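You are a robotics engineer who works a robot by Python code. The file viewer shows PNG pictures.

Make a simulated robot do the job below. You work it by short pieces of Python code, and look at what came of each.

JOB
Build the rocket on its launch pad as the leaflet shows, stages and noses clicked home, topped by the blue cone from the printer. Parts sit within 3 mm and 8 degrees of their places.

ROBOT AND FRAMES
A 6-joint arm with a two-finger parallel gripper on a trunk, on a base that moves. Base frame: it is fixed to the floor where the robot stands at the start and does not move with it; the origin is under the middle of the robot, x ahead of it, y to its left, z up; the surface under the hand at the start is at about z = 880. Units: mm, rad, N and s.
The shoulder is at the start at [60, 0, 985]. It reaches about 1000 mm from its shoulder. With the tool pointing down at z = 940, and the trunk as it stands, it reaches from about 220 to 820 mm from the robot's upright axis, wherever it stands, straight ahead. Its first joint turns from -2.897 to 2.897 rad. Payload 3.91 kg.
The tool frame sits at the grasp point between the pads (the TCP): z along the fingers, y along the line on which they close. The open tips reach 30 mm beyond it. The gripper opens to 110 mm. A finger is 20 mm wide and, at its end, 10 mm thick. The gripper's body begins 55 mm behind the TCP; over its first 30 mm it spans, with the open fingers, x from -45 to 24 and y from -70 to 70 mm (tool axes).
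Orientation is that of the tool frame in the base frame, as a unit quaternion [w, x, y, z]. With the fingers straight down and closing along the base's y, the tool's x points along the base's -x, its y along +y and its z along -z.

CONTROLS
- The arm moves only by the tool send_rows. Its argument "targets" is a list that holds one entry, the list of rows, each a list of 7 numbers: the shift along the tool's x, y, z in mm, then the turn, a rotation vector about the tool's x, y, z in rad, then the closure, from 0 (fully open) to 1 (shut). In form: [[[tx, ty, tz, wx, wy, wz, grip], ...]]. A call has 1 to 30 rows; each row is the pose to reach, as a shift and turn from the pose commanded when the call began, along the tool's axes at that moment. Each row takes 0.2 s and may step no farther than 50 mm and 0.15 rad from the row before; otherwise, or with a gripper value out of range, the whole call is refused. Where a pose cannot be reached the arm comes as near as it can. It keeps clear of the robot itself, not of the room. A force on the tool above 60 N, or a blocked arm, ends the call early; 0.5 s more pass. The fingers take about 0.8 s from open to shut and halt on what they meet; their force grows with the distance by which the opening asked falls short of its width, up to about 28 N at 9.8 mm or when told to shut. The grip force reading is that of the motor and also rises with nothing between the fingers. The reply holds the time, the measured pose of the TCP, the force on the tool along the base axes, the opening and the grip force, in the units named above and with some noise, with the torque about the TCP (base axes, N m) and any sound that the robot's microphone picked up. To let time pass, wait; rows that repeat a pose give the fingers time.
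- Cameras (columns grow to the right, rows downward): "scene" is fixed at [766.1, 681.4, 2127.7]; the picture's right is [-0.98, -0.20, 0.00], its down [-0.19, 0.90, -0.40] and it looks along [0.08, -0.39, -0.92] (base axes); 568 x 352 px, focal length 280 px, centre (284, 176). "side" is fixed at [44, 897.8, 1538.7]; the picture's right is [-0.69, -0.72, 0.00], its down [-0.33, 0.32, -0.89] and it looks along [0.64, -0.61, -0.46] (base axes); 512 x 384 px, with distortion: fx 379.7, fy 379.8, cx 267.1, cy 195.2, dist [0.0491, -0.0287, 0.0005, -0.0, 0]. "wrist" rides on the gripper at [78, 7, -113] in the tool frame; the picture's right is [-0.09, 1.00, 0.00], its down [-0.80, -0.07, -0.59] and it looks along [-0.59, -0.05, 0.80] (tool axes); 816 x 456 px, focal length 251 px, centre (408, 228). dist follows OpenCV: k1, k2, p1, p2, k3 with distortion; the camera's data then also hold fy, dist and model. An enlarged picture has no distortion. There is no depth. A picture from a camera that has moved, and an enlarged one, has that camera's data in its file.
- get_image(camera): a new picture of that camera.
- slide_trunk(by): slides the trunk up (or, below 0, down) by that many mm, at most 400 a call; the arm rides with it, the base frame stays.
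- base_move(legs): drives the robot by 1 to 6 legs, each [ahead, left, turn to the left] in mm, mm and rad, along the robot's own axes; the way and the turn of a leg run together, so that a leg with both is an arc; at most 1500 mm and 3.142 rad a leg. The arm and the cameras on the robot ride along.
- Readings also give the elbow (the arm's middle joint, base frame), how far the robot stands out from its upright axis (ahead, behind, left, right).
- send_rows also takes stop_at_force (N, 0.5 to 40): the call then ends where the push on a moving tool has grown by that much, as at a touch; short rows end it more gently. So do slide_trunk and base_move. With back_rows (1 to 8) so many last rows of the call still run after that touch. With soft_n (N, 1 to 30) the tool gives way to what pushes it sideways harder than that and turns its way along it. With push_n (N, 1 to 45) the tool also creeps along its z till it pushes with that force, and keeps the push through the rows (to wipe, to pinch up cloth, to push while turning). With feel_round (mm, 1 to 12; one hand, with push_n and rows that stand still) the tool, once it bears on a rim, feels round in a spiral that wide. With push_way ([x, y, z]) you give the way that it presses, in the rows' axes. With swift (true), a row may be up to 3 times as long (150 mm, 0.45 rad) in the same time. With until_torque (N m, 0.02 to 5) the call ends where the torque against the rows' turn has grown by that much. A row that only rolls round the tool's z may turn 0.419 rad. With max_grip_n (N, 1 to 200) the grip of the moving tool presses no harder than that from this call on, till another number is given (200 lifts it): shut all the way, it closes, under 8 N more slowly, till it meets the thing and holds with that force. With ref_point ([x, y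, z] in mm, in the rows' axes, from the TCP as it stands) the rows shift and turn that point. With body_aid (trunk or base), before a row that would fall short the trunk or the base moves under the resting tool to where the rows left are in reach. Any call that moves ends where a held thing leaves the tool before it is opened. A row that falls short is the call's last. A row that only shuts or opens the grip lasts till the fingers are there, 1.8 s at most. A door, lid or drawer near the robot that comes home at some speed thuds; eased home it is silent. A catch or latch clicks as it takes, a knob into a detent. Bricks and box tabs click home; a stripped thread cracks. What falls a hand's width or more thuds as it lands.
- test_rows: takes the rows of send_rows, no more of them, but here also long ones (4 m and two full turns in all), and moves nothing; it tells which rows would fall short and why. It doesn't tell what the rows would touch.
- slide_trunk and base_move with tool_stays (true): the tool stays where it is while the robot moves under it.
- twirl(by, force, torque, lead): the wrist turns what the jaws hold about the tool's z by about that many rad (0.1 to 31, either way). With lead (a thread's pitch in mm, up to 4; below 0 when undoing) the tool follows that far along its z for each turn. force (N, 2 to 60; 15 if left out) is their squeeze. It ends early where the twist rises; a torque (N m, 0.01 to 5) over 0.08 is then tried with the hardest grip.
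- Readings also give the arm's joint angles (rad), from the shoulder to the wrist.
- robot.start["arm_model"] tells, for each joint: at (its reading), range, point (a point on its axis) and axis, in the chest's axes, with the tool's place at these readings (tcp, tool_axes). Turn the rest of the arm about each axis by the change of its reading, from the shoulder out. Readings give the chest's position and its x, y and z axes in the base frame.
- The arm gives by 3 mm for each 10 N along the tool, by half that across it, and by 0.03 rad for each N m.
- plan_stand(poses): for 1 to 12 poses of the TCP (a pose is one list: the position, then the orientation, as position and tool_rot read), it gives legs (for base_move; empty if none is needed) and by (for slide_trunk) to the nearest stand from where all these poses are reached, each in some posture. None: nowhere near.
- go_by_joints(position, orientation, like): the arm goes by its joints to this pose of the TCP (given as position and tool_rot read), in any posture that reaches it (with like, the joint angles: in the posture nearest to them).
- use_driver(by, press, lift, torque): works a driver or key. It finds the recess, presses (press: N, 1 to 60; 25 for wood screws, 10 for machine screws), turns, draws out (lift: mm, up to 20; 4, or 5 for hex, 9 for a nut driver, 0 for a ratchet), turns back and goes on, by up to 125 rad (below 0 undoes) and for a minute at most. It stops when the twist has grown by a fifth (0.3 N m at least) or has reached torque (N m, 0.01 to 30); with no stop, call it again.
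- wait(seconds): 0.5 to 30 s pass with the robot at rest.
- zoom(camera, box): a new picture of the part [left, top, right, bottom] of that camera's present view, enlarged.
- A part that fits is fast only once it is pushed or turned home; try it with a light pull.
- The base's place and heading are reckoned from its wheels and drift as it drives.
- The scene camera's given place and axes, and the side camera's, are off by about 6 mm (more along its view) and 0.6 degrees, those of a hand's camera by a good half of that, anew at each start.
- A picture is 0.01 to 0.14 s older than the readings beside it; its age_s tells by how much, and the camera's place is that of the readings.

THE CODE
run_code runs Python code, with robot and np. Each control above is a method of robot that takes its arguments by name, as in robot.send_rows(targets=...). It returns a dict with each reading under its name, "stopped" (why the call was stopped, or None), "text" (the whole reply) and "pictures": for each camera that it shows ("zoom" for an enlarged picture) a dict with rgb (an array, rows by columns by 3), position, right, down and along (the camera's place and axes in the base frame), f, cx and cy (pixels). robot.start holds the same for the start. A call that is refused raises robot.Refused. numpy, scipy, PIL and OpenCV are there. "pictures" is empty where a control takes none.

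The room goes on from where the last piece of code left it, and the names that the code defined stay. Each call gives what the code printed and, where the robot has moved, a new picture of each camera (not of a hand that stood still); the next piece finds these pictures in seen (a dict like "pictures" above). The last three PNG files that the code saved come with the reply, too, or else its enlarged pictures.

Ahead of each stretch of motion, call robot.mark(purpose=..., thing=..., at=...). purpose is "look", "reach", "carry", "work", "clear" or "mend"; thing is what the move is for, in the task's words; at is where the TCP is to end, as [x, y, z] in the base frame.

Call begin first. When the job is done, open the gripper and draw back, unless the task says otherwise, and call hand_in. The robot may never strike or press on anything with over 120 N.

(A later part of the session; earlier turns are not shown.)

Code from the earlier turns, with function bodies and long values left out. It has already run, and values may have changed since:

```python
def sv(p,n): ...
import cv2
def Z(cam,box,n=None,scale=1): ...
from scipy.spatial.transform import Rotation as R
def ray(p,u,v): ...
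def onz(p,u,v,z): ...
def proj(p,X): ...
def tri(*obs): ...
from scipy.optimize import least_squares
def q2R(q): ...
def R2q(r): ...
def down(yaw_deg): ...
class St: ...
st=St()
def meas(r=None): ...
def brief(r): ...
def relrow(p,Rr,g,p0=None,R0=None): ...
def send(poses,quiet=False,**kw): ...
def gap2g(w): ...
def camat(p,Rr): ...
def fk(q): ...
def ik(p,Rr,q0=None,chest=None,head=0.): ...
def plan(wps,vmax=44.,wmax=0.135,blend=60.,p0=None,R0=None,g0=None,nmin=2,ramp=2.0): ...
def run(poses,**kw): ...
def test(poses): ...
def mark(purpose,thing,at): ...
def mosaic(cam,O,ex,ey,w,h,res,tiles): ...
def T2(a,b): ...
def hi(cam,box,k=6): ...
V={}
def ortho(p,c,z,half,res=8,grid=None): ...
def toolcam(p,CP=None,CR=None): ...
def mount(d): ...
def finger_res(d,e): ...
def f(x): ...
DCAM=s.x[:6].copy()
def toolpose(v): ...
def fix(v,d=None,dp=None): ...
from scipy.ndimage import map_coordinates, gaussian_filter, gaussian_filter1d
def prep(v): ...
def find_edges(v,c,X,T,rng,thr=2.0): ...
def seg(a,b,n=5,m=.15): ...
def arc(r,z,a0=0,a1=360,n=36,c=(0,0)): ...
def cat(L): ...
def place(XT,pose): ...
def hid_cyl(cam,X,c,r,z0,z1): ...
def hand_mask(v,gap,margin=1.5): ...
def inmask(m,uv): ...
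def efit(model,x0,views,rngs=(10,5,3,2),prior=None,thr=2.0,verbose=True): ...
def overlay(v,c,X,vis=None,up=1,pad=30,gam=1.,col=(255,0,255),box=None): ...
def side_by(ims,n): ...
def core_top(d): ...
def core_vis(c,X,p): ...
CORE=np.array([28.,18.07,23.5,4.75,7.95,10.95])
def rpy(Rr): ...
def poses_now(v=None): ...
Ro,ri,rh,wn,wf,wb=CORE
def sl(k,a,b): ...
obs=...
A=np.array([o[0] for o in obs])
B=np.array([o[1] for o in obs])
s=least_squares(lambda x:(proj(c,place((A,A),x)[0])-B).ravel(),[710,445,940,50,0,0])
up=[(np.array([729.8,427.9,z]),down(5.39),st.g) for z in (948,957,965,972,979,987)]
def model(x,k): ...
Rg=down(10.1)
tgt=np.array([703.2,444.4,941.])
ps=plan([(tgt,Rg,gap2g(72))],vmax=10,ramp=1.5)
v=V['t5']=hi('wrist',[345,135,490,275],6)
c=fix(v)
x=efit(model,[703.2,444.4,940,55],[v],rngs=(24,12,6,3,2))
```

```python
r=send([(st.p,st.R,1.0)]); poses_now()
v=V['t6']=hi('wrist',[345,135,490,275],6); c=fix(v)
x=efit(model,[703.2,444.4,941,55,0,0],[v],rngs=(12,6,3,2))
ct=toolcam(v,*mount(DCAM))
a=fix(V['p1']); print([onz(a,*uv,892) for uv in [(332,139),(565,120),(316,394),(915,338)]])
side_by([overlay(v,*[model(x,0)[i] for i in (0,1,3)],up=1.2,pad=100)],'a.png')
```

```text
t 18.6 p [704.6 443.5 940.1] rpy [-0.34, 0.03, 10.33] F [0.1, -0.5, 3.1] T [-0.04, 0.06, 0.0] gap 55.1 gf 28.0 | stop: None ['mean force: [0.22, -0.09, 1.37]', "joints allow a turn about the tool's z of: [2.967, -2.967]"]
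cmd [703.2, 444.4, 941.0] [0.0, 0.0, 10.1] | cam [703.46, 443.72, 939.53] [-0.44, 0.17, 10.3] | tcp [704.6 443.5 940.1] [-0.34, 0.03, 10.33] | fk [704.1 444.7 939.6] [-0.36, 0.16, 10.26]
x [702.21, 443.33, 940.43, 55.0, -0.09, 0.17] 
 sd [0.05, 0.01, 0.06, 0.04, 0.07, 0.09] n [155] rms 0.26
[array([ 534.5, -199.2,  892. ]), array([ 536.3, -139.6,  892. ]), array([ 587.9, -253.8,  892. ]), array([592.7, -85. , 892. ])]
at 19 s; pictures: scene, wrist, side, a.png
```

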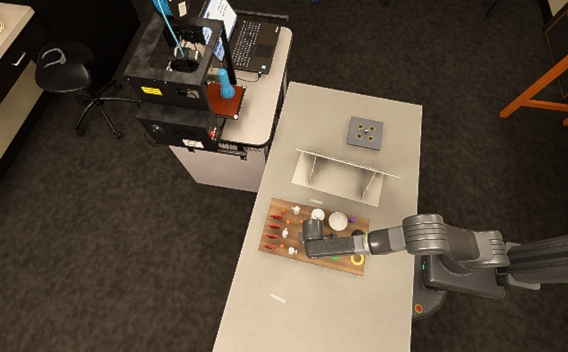

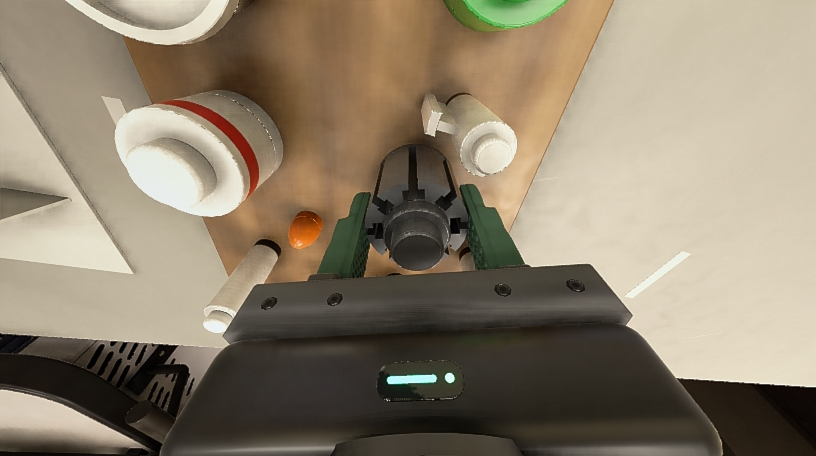

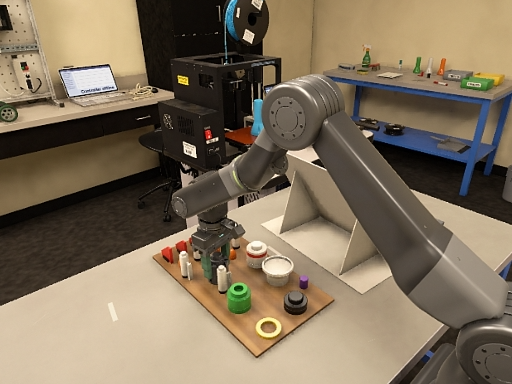

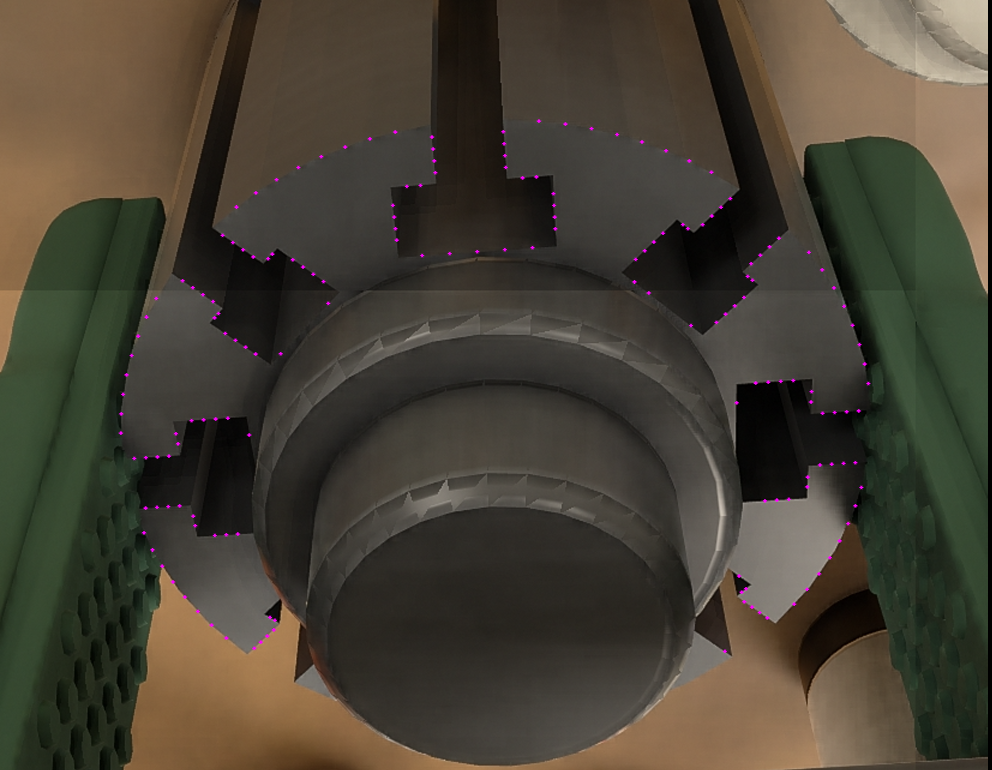

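```python
def tri_dist(P,quad):
    a=quad[0]; e1=quad[1]-a; e2=quad[3]-a; l1=np.linalg.norm(e1);l2=np.linalg.norm(e2); e1=e1/l1;e2=e2/l2
    d=P-a; s=np.clip(d@e1,0,l1); t=np.clip(d@e2,0,l2); return np.linalg.norm(d-s[:,None]*e1-t[:,None]*e2,axis=1)
LEAF2=np.array([[405,170,1145],[830,135,1145],[818,-2,882],[393,35,882]],float)
HANDP=np.array([[x,y,z] for x in(-45,24) for y in(-70,0,70) for z in(-55,-120)]+[[x,y,z] for x in (60,105) for y in(-25,35) for z in(-90,-140)]+[[0,y,30] for y in(-40,0,40)],float)
def check(ps,hang=55,rad=30):
    q=np.array(st.last['joint angles']); out=[]; ch=np.array([29,383.5,1114.5]) if not hasattr(st,'chest') else st.chest
    for p,Rr,g in ps:
        q2,e=ik(p,Rr,q,ch); dq=abs(q2-q).max(); q=q2; _,_,pts=fk(q); pts=pts+ch
        part=np.array([[rad*np.cos(a),rad*np.sin(a),hang] for a in np.arange(8)*np.pi/4])
        dh=tri_dist(p+Rr.apply(np.vstack([HANDP,part])),LEAF2).min()
        arm=np.vstack([np.linspace(pts[1],pts[3],10),np.linspace(pts[3],pts[5],10)])
        out.append([e,dh,tri_dist(arm,LEAF2).min()-70,dq,q[3],q[5],q[6]])
    o=np.array(out); print('rows',len(ps),'ikerr %.1f hand-leaflet %.0f arm-leaflet %.0f maxdq %.2f q4min %.2f q6max %.2f q7 %.2f..%.2f'%(o[:,0].max(),o[:,1].min(),o[:,2].min(),o[:,3].max(),o[:,4].min(),o[:,5].max(),o[:,6].min(),o[:,6].max()))
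    return o
Rg=down(-46.5); tgt=np.array([505.6,-168.5,1030.])
ps=plan([([703,444,1090],st.R,1),([640,290,1245],down(-5),1),([560,40,1245],down(-30),1),([505.6,-168.5,1130],Rg,1),(tgt,Rg,1)],blend=120)
o=check(ps); test(ps)
assert o[:,0].max()<1 and o[:,1].min()>25
mark('carry','grey core stage',[505.6,-168.5,947]); r=run(ps); poses_now()
v=V['p2']=hi('wrist',[260,10,560,275],6); sv(v,'a.png')
```

```text
rows 24 ikerr 0.0 hand-leaflet 45 arm-leaflet 143 maxdq 0.08 q4min 0.67 q6max 1.59 q7 -0.02..0.04
every row is in reach
t 24.5 p [ 506.3 -168.6 1031.3] rpy [0.05, -0.11, -46.31] F [-0.1, 0.2, -1.0] T [0.03, 0.01, -0.02] gap 55.1 gf 27.6 | stop: None ["joints allow a turn about the tool's z of: [2.967, -2.967]"]
cmd [505.6, -168.5, 1030.0] [0.0, 0.0, -46.5] | cam [504.58, -167.79, 1031.1] [-0.06, -0.14, -46.17] | tcp [ 506.3 -168.6 1031.3] [0.05, -0.11, -46.31] | fk [ 505.  -168.7 1032.3] [0.02, -0.1, -46.39]
at 24 s; pictures: scene, wrist, side, a.png
```

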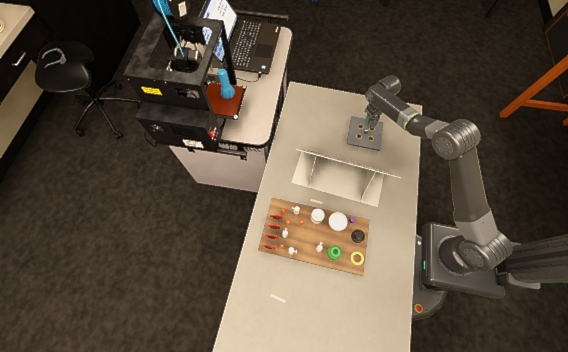

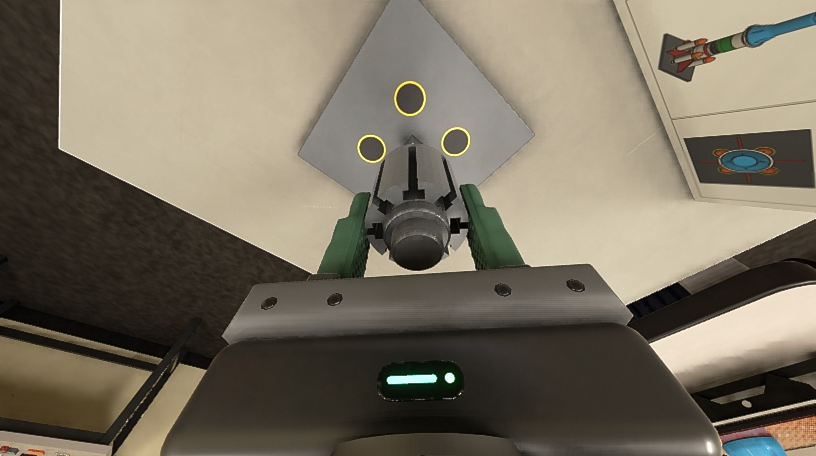

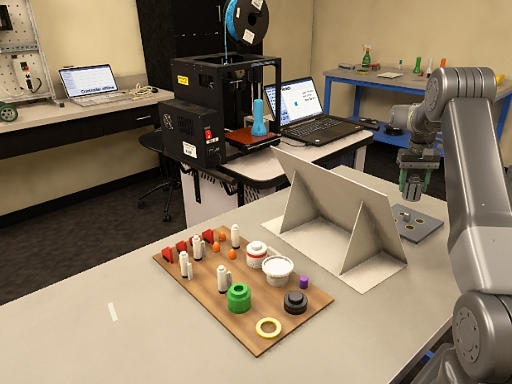

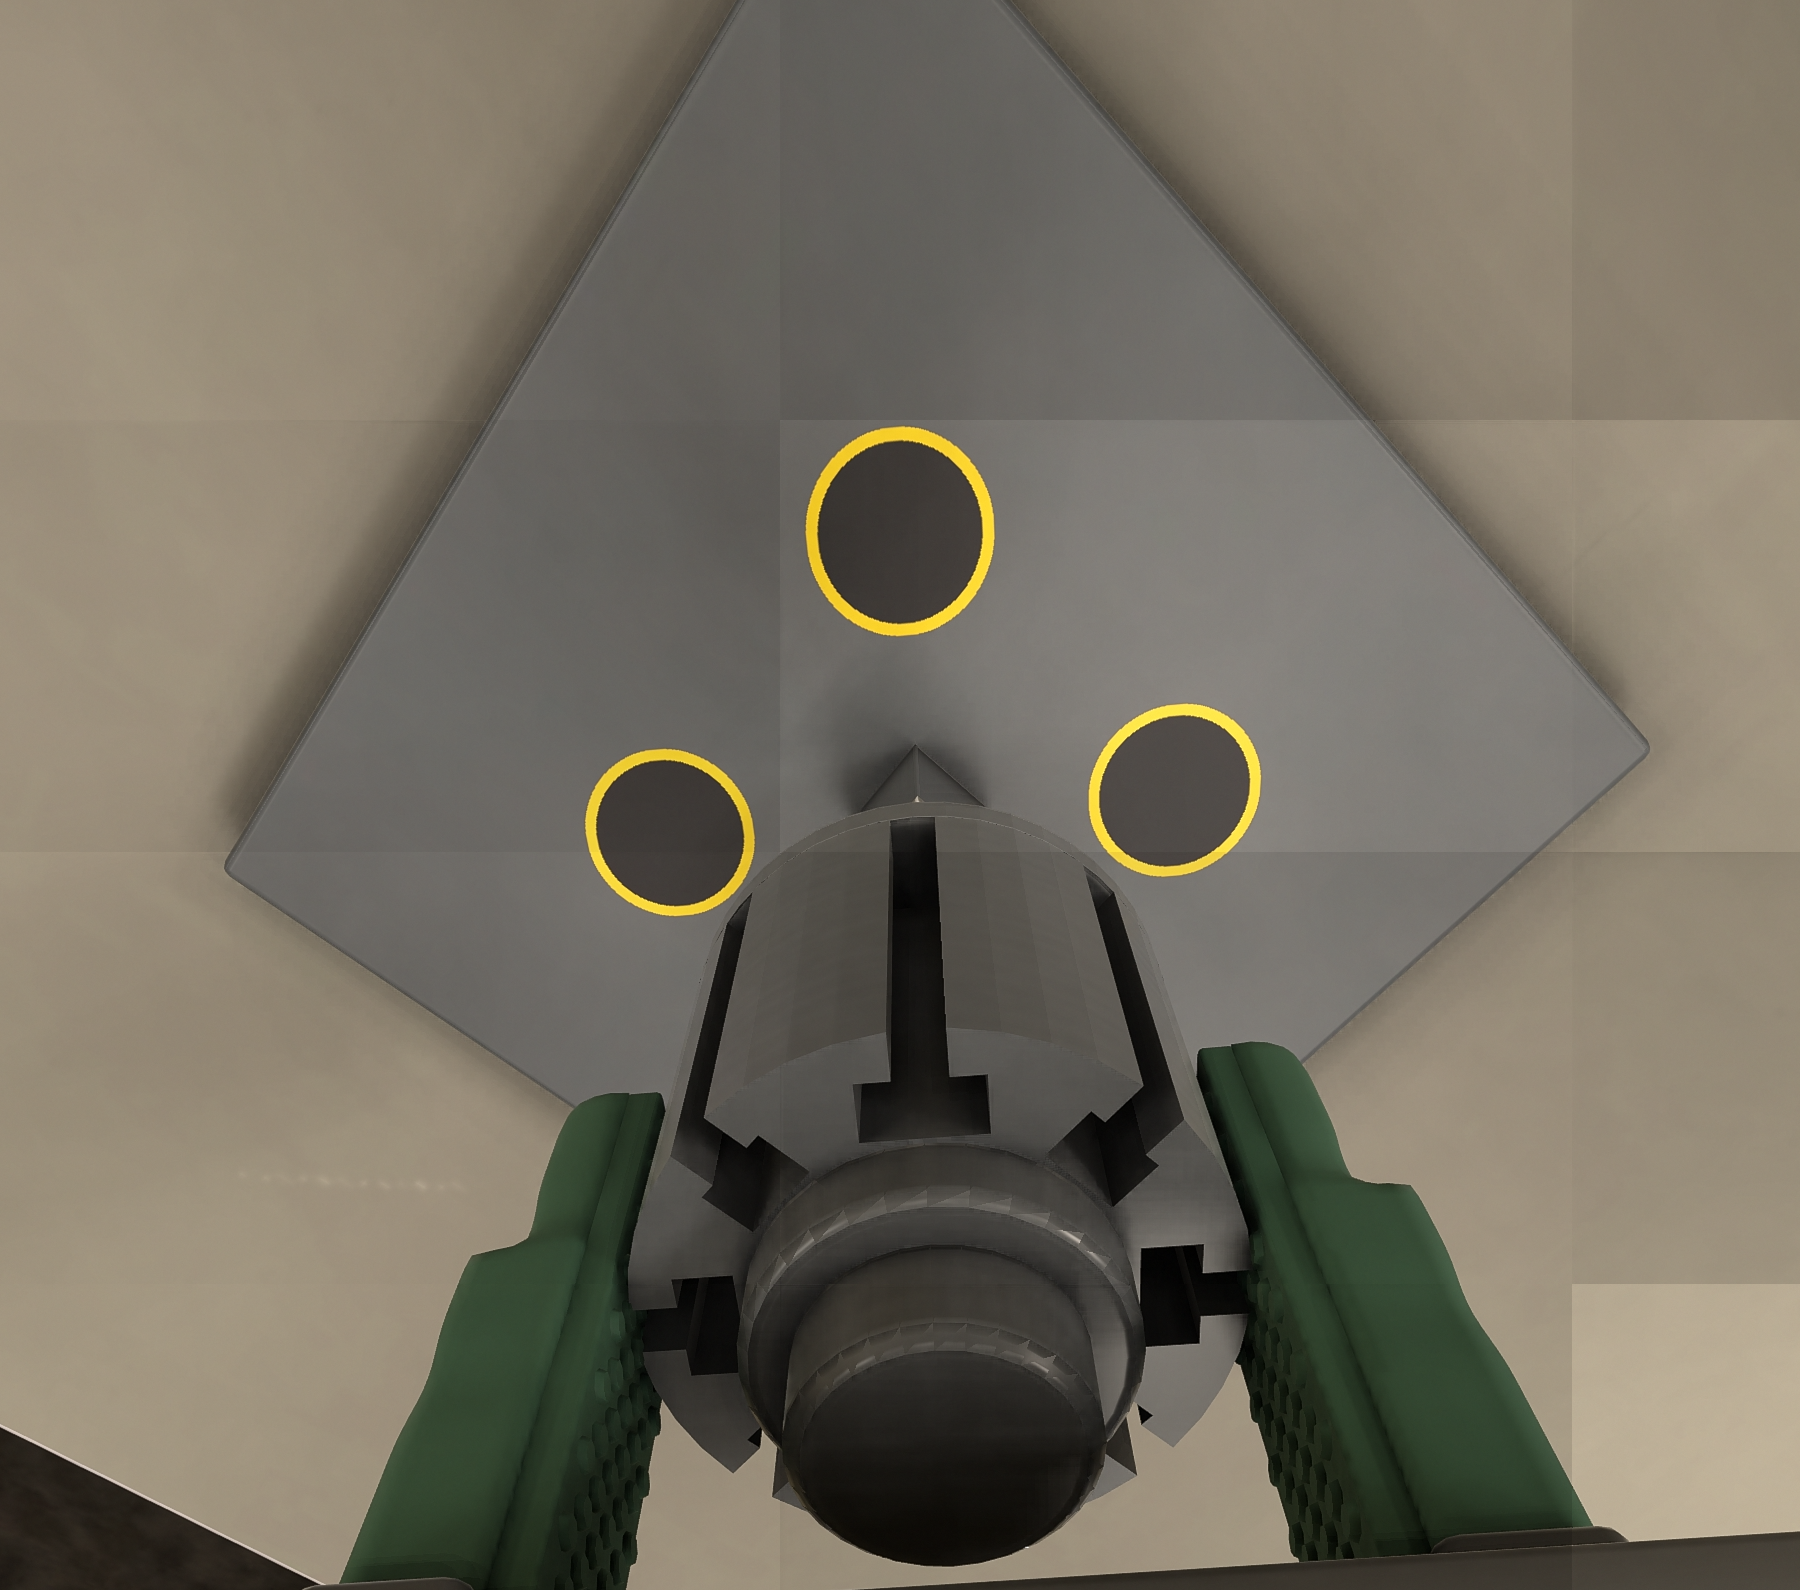

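```python
PADD=np.array([42.,13.,15.])
def pad_rings(d,n=28):
    L=[]
    for k in range(4):
        a=np.radians(45+90*k); cc=(d[0]*np.cos(a),d[0]*np.sin(a)); L+=[arc(d[1],0,n=n,c=cc),arc(d[2],0,n=n,c=cc)]
    return cat(L)
def yellow_near(v,r=4):
    if 'ym' not in v:
        im=np.asarray(v['rgb']).astype(int); m=((im[...,0]-im[...,2]>90)&(im[...,1]-im[...,2]>70)).astype(np.uint8); v['ym']=m
    return cv2.dilate(v['ym'],np.ones((2*r+1,2*r+1),np.uint8))>0
def core_side(d,H):
    Ro,ri,rh,wn,wf,wb=d; L=[]; a=np.sqrt(Ro**2-wn**2/4)
    for k in range(8): L.append(place(cat([seg([a,s*wn/2,0],[a,s*wn/2,-H+4],10,.06) for s in(-1,1)]),[0,0,0,45*k]))
    L.append(arc(Ro,-H,n=90)); return cat(L)
def facing(c,X,p,lim=.25):
    n=X[:,:2]-np.array(p[:2]); n/=np.linalg.norm(n,axis=1,keepdims=True); d=np.array(c['position'])[:2]-X[:,:2]; d/=np.linalg.norm(d,axis=1,keepdims=True); return (n*d).sum(1)>lim
v=V['p2']; c=fix(v); p,Rt=toolpose(v)
def mcore(x,k=0):
    X,T=place(core_top(CORE),x[:6]); X2,T2=place(core_side(CORE,x[6]),x[:6])
    return c,np.vstack([X,X2]),np.vstack([T,T2]),np.r_[core_vis(c,X,x),facing(c,X2,x)]
pc=p+Rt.apply([1.3,-.2,-.9]); xc=efit(mcore,[*pc,-1.4,0,0,54],[v],rngs=(12,6,3,2))
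print('core in tool',Rt.inv().apply(xc[:3]-p))
print([onz(c,*uv,892) for uv in [(900,531),(670,832),(1175,790),(225,868),(1649,748),(916,745)]])
views=[v,V['p1']]; cams=[c,fix(V['p1'])]
ym=[yellow_near(w,10) for w in views]
def mpad(x,k):
    q=np.array(x[:6]).copy()
    if k==1: q[:2]+=x[9:11]; q[4:]=0
    X,T=place(pad_rings(x[6:9]),q); return cams[k],X,T,inmask(ym[k],proj(cams[k],X))
xp=efit(mpad,[505.6,-168.5,892,-1.6,0,0,42,13,15,0,0],views,rngs=(5,4,3,2),thr=6)
side_by([overlay(v,c,np.vstack([mcore(xc)[1][mcore(xc)[3]],mpad(xp,0)[1]]),up=1.3)],'a.png')
```

```text
x [503.56, -166.97, 1032.01, -1.49, 0.15, -0.26, 55.6] 
 sd [0.02, 0.02, 0.04, 0.03, 0.05, 0.04, 0.21] n [254] rms 0.29
core in tool [ 1.3 -0.2 -0.9]
[array([ 475.5, -136.8,  892. ]), array([ 473.9, -195.9,  892. ]), array([ 534.7, -138.4,  892. ]), array([ 418.4, -248.1,  892. ]), array([589.6, -86. , 892. ]), array([ 497. , -159.4,  892. ])]
x [505.56, -168.55, 890.89, -1.74, -0.67, -0.05, 42.01, 13.21, 14.95, -0.37, -0.94] 
 sd [0.22, 0.24, 0.97, 0.07, 0.44, 0.43, 0.15, 0.04, 0.06, 0.32, 0.46] n [69, 60] rms 0.59
at 24 s; pictures: a.png
```

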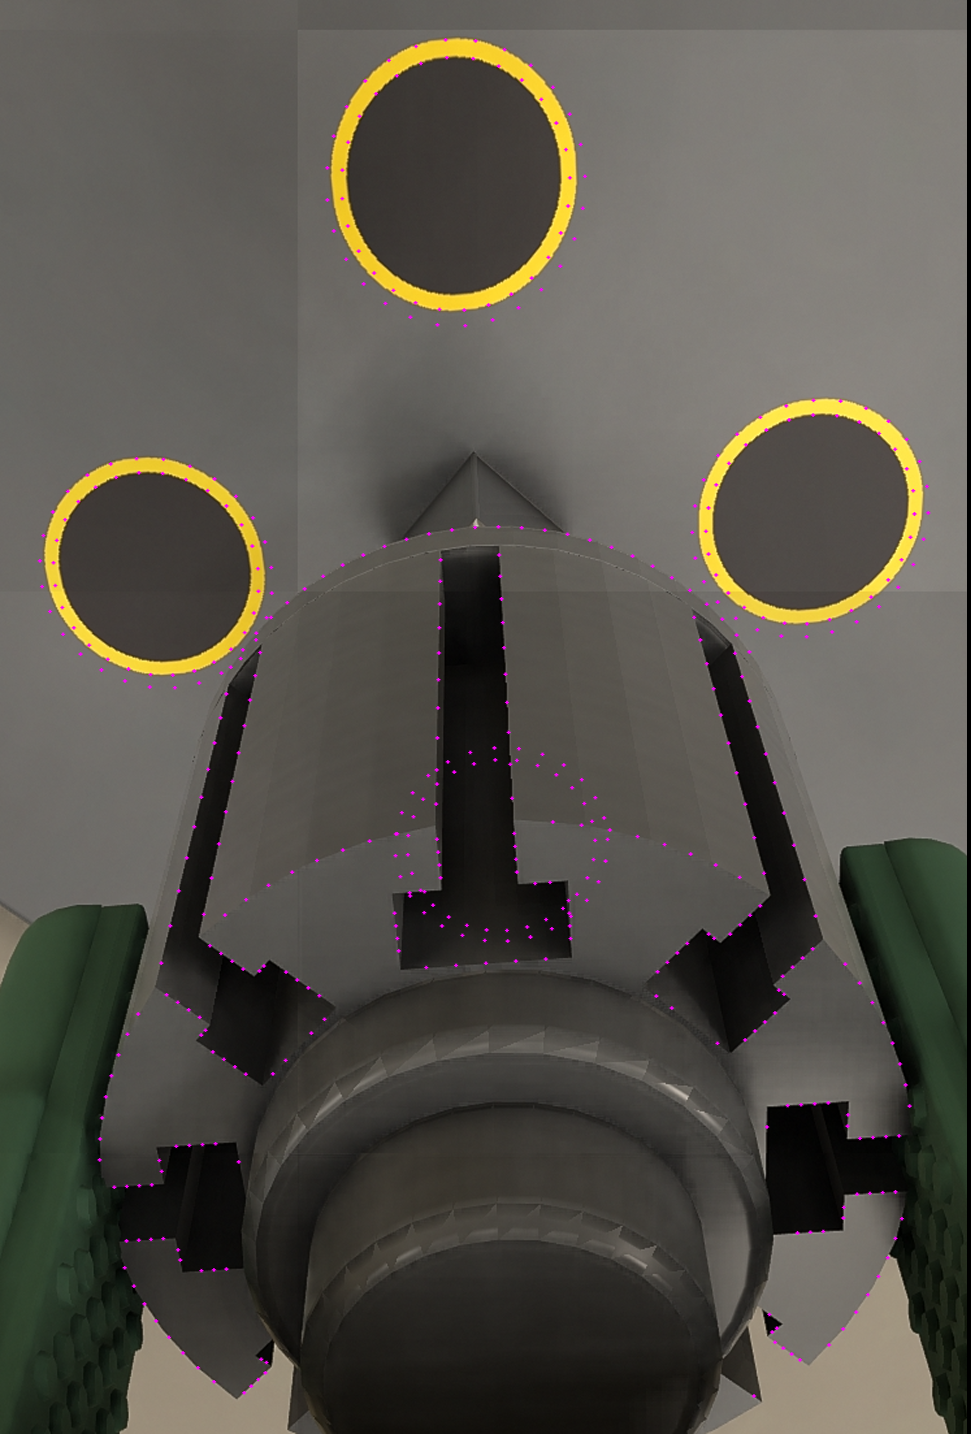

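```python
def ring_pts(v,c,pose,d,n=48):
    """sub-pixel mid-line of the yellow rings, by radial profile"""
    fl=prep(v); Y=(fl[...,0]+fl[...,1])/2-fl[...,2]; out=[]
    rr=np.arange(8.5,18.5,.04)
    for k in range(4):
        a=np.radians(45+90*k); cc=np.array([d[0]*np.cos(a),d[0]*np.sin(a)])
        for t in (np.arange(n)+.5)*2*np.pi/n:
            Xl=np.c_[cc[0]+rr*np.cos(t),cc[1]+rr*np.sin(t),0*rr]; uv=proj(c,place((Xl,Xl),pose)[0])
            if uv.min()<2 or uv[:,0].max()>Y.shape[1]-2 or uv[:,1].max()>Y.shape[0]-2: continue
            y=map_coordinates(Y,[uv[:,1]-.5,uv[:,0]-.5],order=1); i=y.argmax()
            if y[i]<55: continue
            rgb=fl[int(uv[i,1]),int(uv[i,0])]
            if rgb[1]<.68*rgb[0] or rgb[1]>1.0*rgb[0]: continue
            h=(y[i]+np.percentile(y,20))/2; on=np.where(y>h)[0]
            if on[0]<3 or on[-1]>len(rr)-4 or on[-1]-on[0]+1!=len(on): continue
            w=(on[-1]-on[0])*.04
            if not 1.25<w<1.95: continue
            out.append((k,*((uv[on[0]]+uv[on[-1]])/2),w))
    return np.array(out)
def ring_res(c,pose,d,P):
    Rr=R.from_euler('z',pose[3],degrees=True)
    if len(pose)>4: Rr=R.from_rotvec(np.radians([pose[4],pose[5],0]))*Rr
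    D=np.array(c['along'])+((P[:,1:2]-c['cx'])*np.array(c['right'])+(P[:,2:3]-c['cy'])*np.array(c['down']))/c['f']
    o=Rr.inv().apply(np.array(c['position'])-pose[:3]); D=Rr.inv().apply(D); t=-o[2]/D[:,2]; X=o+t[:,None]*D
    a=np.radians(45+90*P[:,0]); return (np.hypot(X[:,0]-d[0]*np.cos(a),X[:,1]-d[0]*np.sin(a))-d[1])*c['f']/t
def fitpad(v,c,x0,free6=True,verbose=True):
    x=np.array(x0,float)
    for it in range(2):
        P=ring_pts(v,c,x,PADD); s=least_squares(lambda x:ring_res(c,x,PADD,P),x,loss='soft_l1',f_scale=.5); x=s.x
    sd=np.sqrt(np.diag(np.linalg.pinv(s.jac.T@s.jac)))*.4
    if verbose: print('pad',np.round(x,2).tolist(),'sd',np.round(sd,2).tolist(),'n',np.bincount(P[:,0].astype(int),minlength=4),'rms',round(float(np.sqrt(np.mean(s.fun**2))),2))
    v['ringP']=P; return x
PADD=np.array([42.,13.2])
Ps=[ring_pts(views[0],cams[0],[504.3,-167.2,892,-1.5],PADD),ring_pts(views[1],cams[1],[505.6,-168.5,892,-1.6],PADD)]; print([len(P) for P in Ps],[P[:,3].mean() for P in Ps])
def f(x):
    q=np.array(x[:4]).copy(); q[:2]+=x[8:10]
    return np.r_[ring_res(cams[0],x[:6],x[6:8],Ps[0]),ring_res(cams[1],q,x[6:8],Ps[1])]
s=least_squares(f,[504.3,-167.2,892,-1.5,0,0,42,13.2,0,0]); print(np.round(s.x,2).tolist(),np.sqrt(np.mean(s.fun**2)))
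PADD=np.array([42.,42*s.x[7]/s.x[6]]); print(PADD)
xp=fitpad(v,c,[504.3,-167.2,892,-1.5,0,0]); fitpad(v,c,xp[:4])
print('core bottom',place((np.array([[0,0,-55.6]]),)*2,xc[:6])[0])
print([np.round(onz(c,*uv,xp[2]),2).tolist() for uv in [(225,868),(1649,748),(916,745)]])
V['sc2']=Z('scene',[345,105,390,150],'a.png',2); V['sd2']=Z('side',[385,175,445,235],'b.png',2)
```

```text
[144, 96] [np.float64(1.7602777777777778), np.float64(1.8250000000000002)]
[505.0, -168.04, 890.2, -1.61, 0.09, 0.16, 42.14, 13.27, 1.07, -1.73] 0.12031243962776997
[42.  13.2]
pad [504.82, -167.84, 891.03, -1.59, 0.07, 0.11] sd [0.01, 0.01, 0.05, 0.01, 0.08, 0.08] n [48 48 48  0] rms 0.1
pad [504.83, -167.85, 891.0, -1.59] sd [0.01, 0.01, 0.05, 0.01] n [48 48 48  0] rms 0.12
core bottom [[ 503.8 -166.8  976.4]]
[[418.28, -248.66, 891.03], [590.17, -85.88, 891.03], [497.18, -159.57, 891.03]]
at 24 s; pictures: a.png, b.png
```

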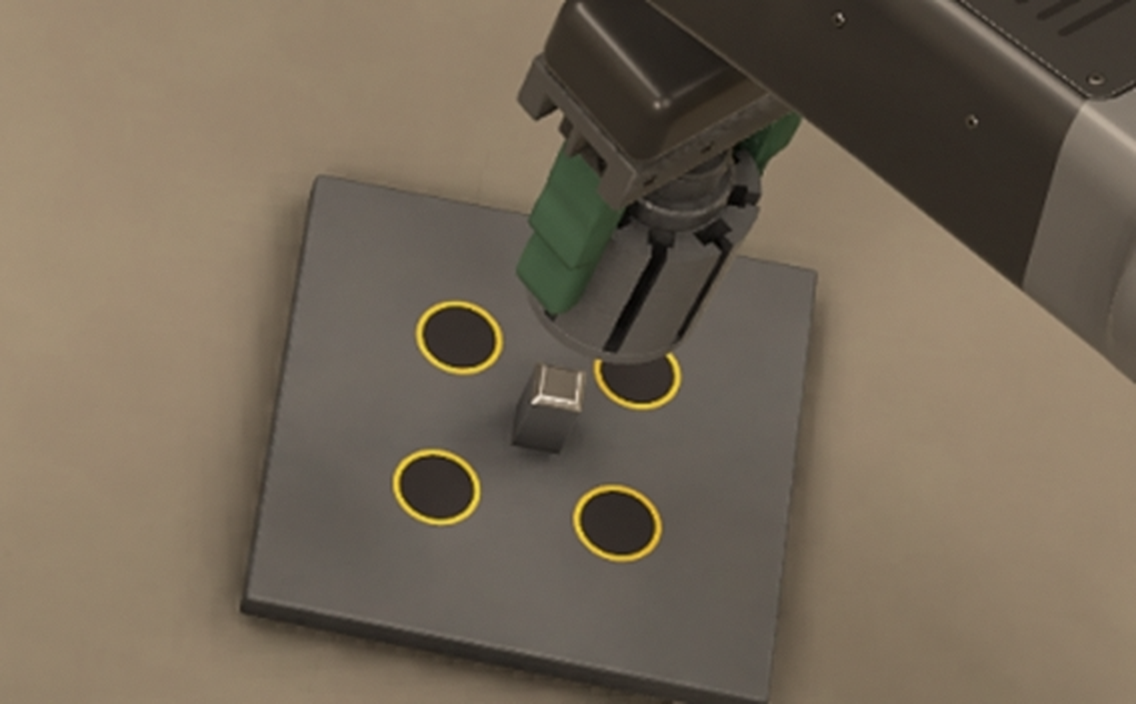

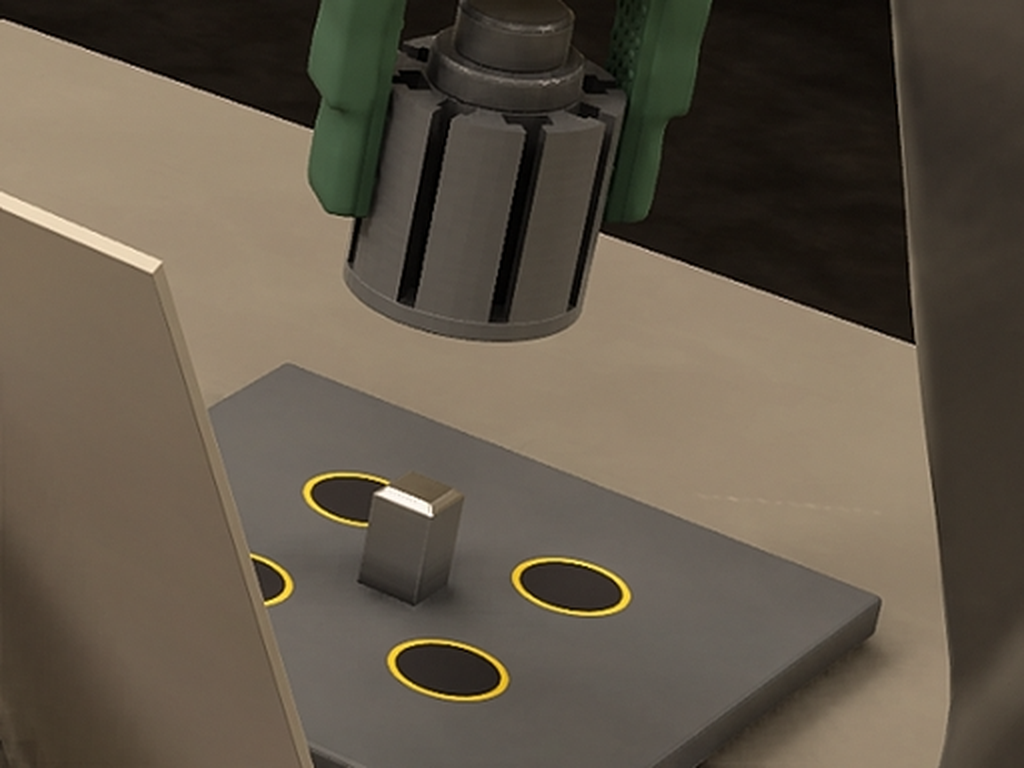

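```python
def poseR(pose):
    Rr=R.from_euler('z',pose[3],degrees=True)
    return R.from_rotvec(np.radians([pose[4],pose[5],0]))*Rr if len(pose)>4 else Rr
def moved(cur,des,ref=(0,0,0),v=None):
    """commanded pose that takes a held part from pose cur to pose des"""
    dR=poseR(des)*poseR(cur).inv(); tp=toolpose(v)[0]
    ntp=np.array(des[:3])+dR.apply(tp-np.array(cur[:3]))
    return st.p+(ntp-tp),dR*st.R
HC=55.6
tp,tR=moved(xc[:6],[504.83,-167.85,891+HC+36,-1.59,0.05,0.05],v=v); print(tp,rpy(tR))
mark('carry','grey core stage',[505.6,-168.5,947]); r=run(plan([(tp,tR,1)],vmax=16)); poses_now()
v=V['p3']=hi('wrist',[325,70,500,275],6); c=fix(v); p,Rt=toolpose(v)
pc=p+Rt.apply([1.3,-.2,-.9]); xc=efit(mcore,[*pc,-1.6,0,0,55.6],[v],rngs=(12,6,3,2))
print('core in tool',Rt.inv().apply(xc[:3]-p))
xp=fitpad(v,c,[504.83,-167.85,891,-1.59]); print('core bottom',np.round(place((np.array([[0,0,-55.6]]),)*2,xc[:6])[0],2).tolist())
sv(v,'a.png'); Z('side',[385,175,445,235],'b.png',2)
```

```text
[ 506.9 -169.4  980.6] [-0.3, 0.14, -46.6]
t 26.0 p [ 508.2 -169.2  982.2] rpy [-0.45, 0.18, -46.77] F [-0.1, 0.3, -0.4] T [0.01, 0.02, -0.01] gap 55.1 gf 27.7 | stop: None ["joints allow a turn about the tool's z of: [2.967, -2.967]"]
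cmd [506.86, -169.38, 980.59] [-0.3, 0.14, -46.6] | cam [507.19, -168.92, 981.28] [-0.48, 0.21, -46.85] | tcp [ 508.2 -169.2  982.2] [-0.45, 0.18, -46.77] | fk [ 506.8 -168.4  983.7] [-0.46, 0.3, -46.86]
x [506.19, -168.09, 982.2, -2.16, 0.13, 0.29, 55.84] 
 sd [0.02, 0.02, 0.04, 0.03, 0.05, 0.04, 0.2] n [249] rms 0.25
core in tool [ 1.3 -0.2 -0.9]
pad [505.57, -169.29, 890.64, -1.75] sd [0.01, 0.01, 0.03, 0.01] n [40 48 39  0] rms 0.17
core bottom [[505.91, -167.96, 926.6]]
at 26 s; pictures: scene, wrist, side, a.png, b.png
```

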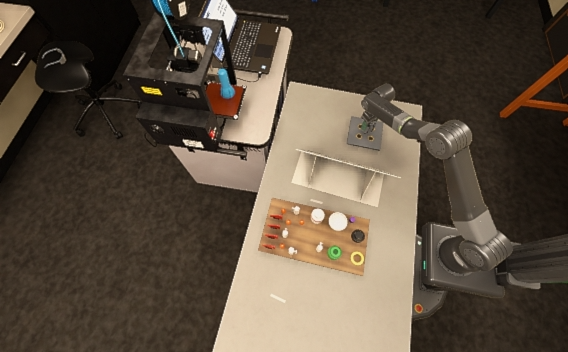

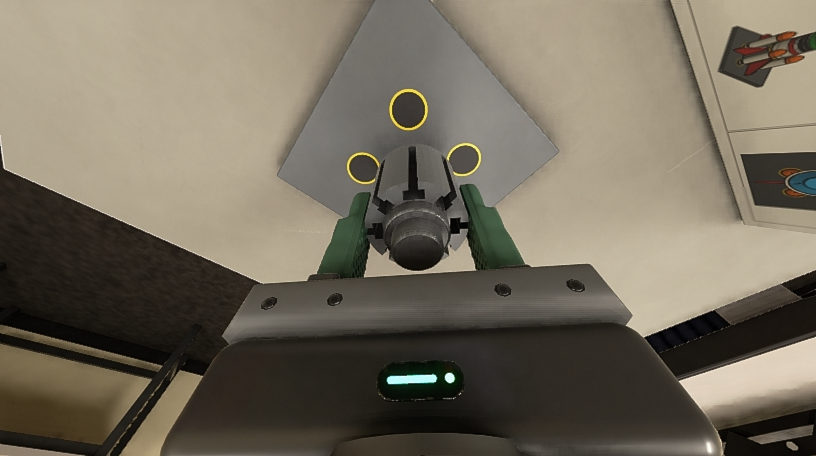

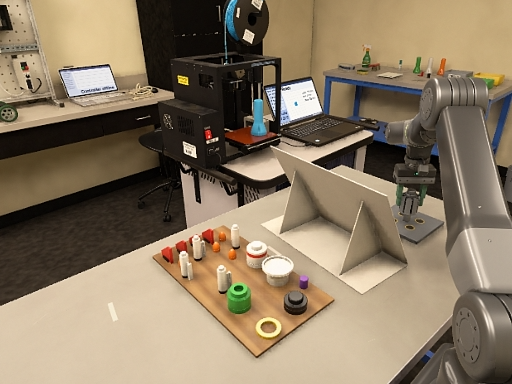

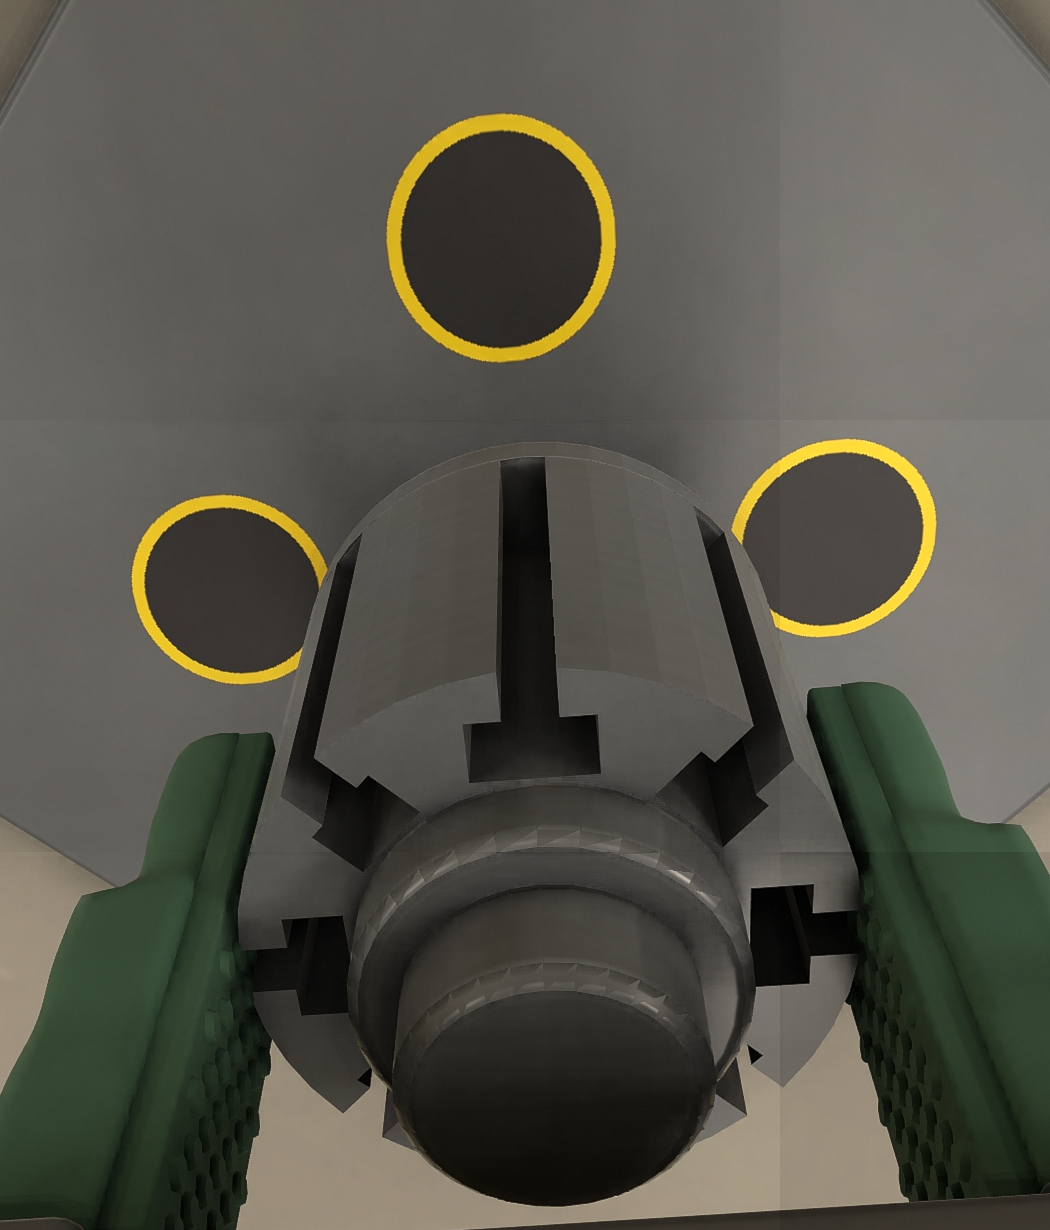

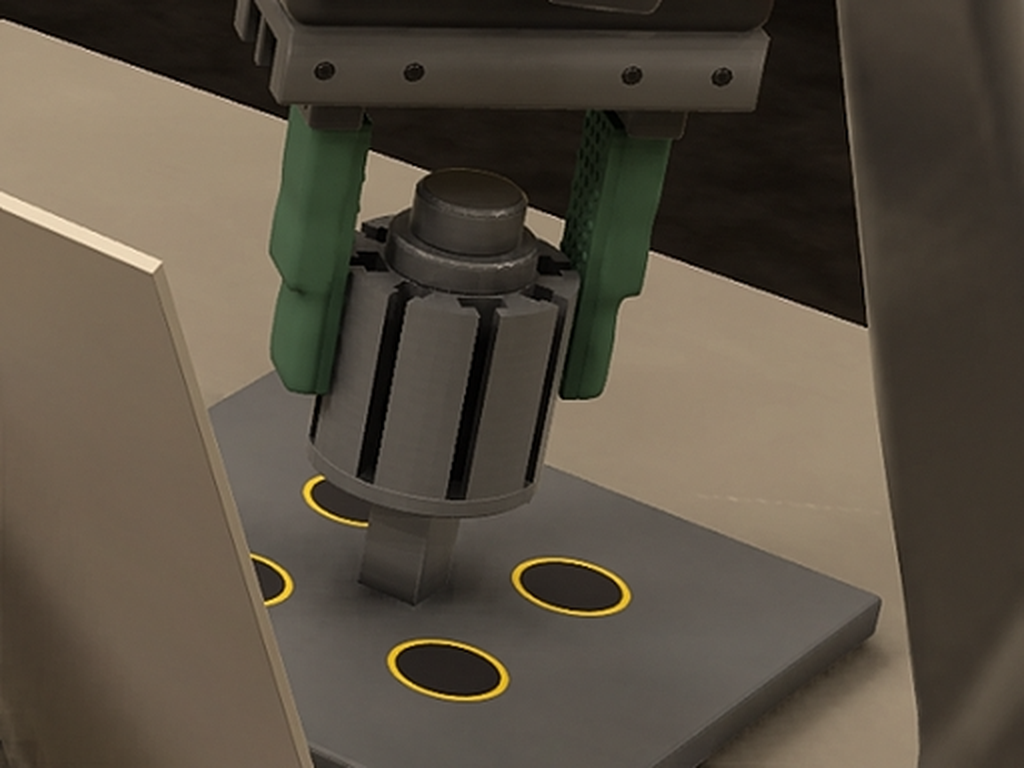

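```python
tp,tR=moved(xc[:6],[xp[0],xp[1],xc[2]-3,xp[3],0,0],v=v)
ps=[(st.p+(tp-st.p)*.6,tR,1),(tp,tR,1)]+[(tp-[0,0,d],tR,1) for d in (2,4,6,9,13,17,21,25,29,32,34,35.5)]
mark('work','grey core stage',[505.6,-168.5,946]); r=run(ps,stop_at_force=8); poses_now()
v=V['p4']=hi('wrist',[315,80,510,275],6); c=fix(v); p,Rt=toolpose(v)
pc=p+Rt.apply([1.3,-.2,-.9]); xc=efit(mcore,[*pc,-1.6,0,0,55.6],[v],rngs=(12,6,3,2))
print('core in tool',Rt.inv().apply(xc[:3]-p))
xp=fitpad(v,c,[505.2,-168.5,891,-1.6]); print('core bottom',np.round(place((np.array([[0,0,-55.6]]),)*2,xc[:6])[0],2).tolist())
Z('side',[385,175,445,235],'b.png',2)
```

```text
t 29.6 p [ 507.  -169.5  945.4] rpy [-0.21, -0.09, -46.41] F [1.7, 0.7, 1.9] T [0.09, 0.0, -0.03] gap 55.1 gf 28.0 | stop: stopped in row 14: the force on the tool changed by as much as was asked; the commanded pose now lies on the row's line, as far along as the tool got ["joints allow a turn about the tool's z of: [2.967, -2.967]", "stopped in row 14: the force on the tool changed by as much as was asked; the commanded pose now lies on the row's line, as far along as the tool got"]
cmd [507.0, -169.5, 945.4] [-0.21, -0.09, -46.41] | cam [506.66, -171.26, 946.22] [-0.31, -0.21, -46.32] | tcp [ 507.  -169.5  945.4] [-0.21, -0.09, -46.41] | fk [ 505.4 -169.8  947.4] [-0.15, -0.05, -46.45]
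x [505.65, -170.41, 947.15, -1.64, -0.06, -0.11, 55.76] 
 sd [0.02, 0.02, 0.04, 0.03, 0.05, 0.04, 0.21] n [242] rms 0.28
core in tool [ 1.3 -0.2 -0.9]
pad [506.1, -170.15, 891.21, -1.68] sd [0.01, 0.01, 0.03, 0.01] n [32 48 30  0] rms 0.29
core bottom [[505.76, -170.47, 891.55]]
at 30 s; pictures: scene, wrist, side, b.png
```

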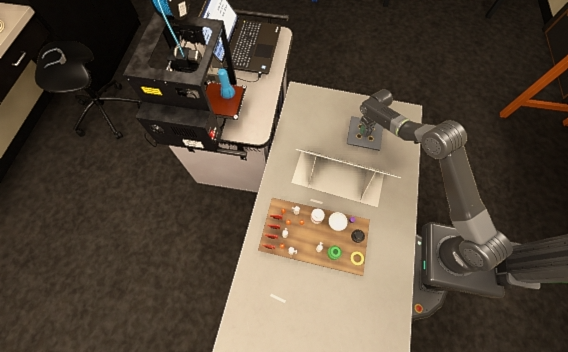

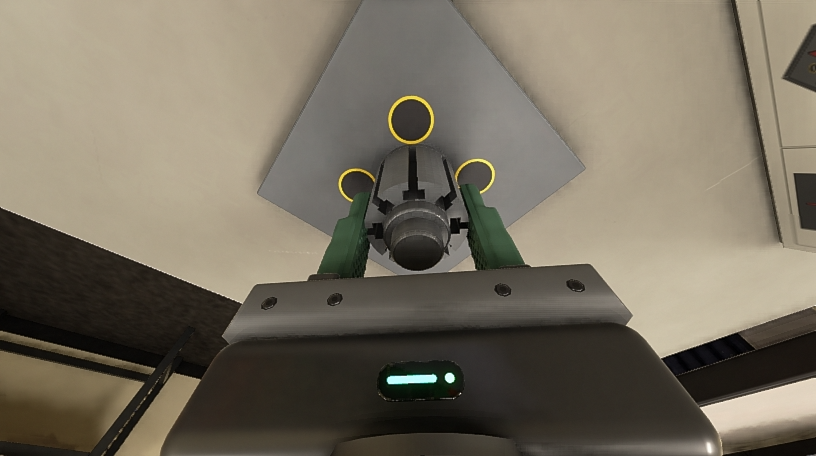

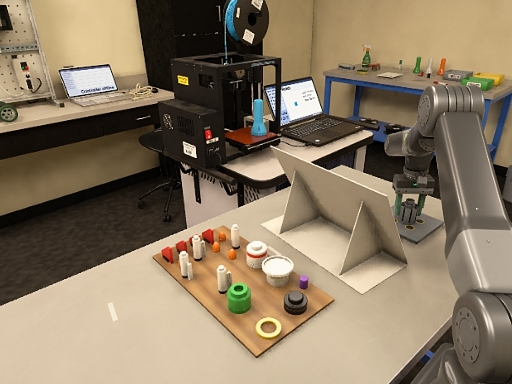

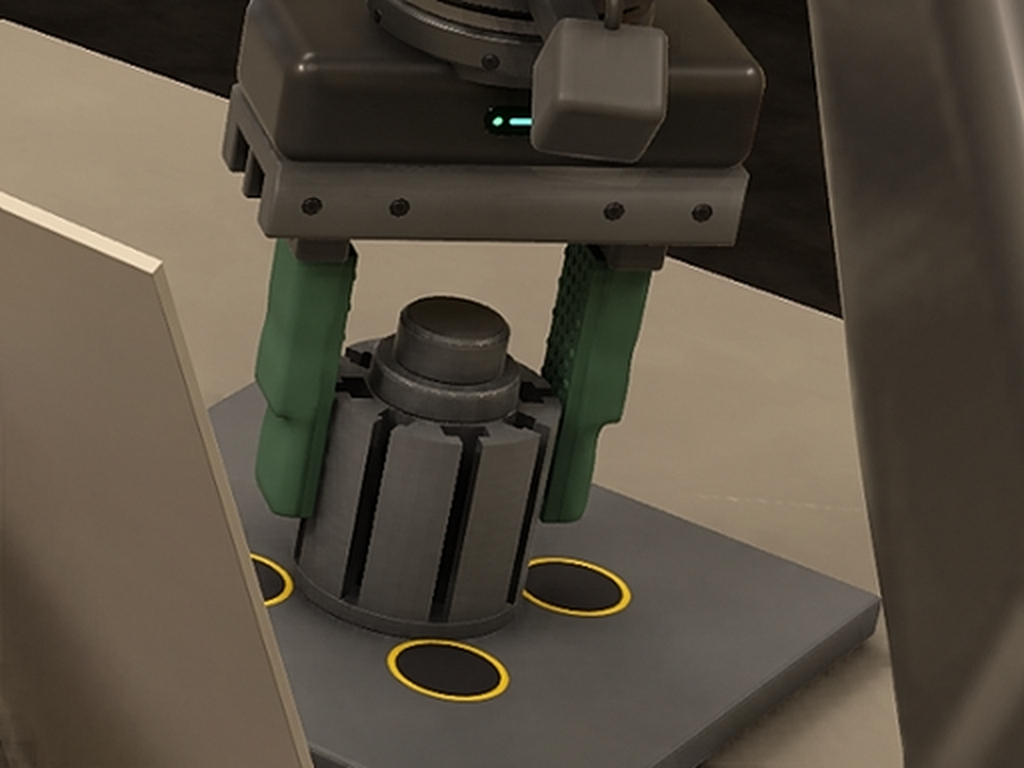

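```python
p0=st.p.copy(); R0=st.R
ps=[(p0-[0,0,d],R0,1) for d in (2,4,6,7.5)]+[(p0-[0,0,7.5],R0,1)]
mark('work','grey core stage',p0); r=run(ps); poses_now()
v=V['p5']=hi('wrist',[315,80,510,275],6); c=fix(v); p,Rt=toolpose(v)
pc=p+Rt.apply([1.3,-.2,-.9]); xc=efit(mcore,[*pc,-1.6,0,0,55.6],[v],rngs=(12,6,3,2))
print('core in tool',Rt.inv().apply(xc[:3]-p))
xp=fitpad(v,c,[505.6,-169.5,891,-1.6]); print('height',xc[2]-xp[2])
```

```text
t 30.6 p [ 507.3 -169.6  945.2] rpy [-0.36, -0.03, -46.41] F [1.5, 3.6, 14.5] T [0.24, 0.22, -0.03] gap 55.1 gf 27.5 | stop: None ["joints allow a turn about the tool's z of: [2.967, -2.967]"]
cmd [507.0, -169.5, 937.9] [-0.21, -0.09, -46.41] | cam [505.73, -171.19, 945.29] [-0.36, -0.03, -46.35] | tcp [ 507.3 -169.6  945.2] [-0.36, -0.03, -46.41] | fk [ 507.8 -170.   945.8] [-0.26, 0.05, -46.35]
x [504.75, -170.37, 946.22, -1.68, 0.11, 0.14, 55.72] 
 sd [0.02, 0.02, 0.04, 0.03, 0.05, 0.05, 0.21] n [236] rms 0.26
core in tool [ 1.3 -0.1 -0.9]
pad [504.96, -169.94, 890.46, -1.73] sd [0.01, 0.01, 0.02, 0.01] n [32 48 30  0] rms 0.25
height 55.75752082263341
at 31 s; pictures: scene, wrist, side, 166_zoom.png, 167_zoom.png, 168_zoom.png
```

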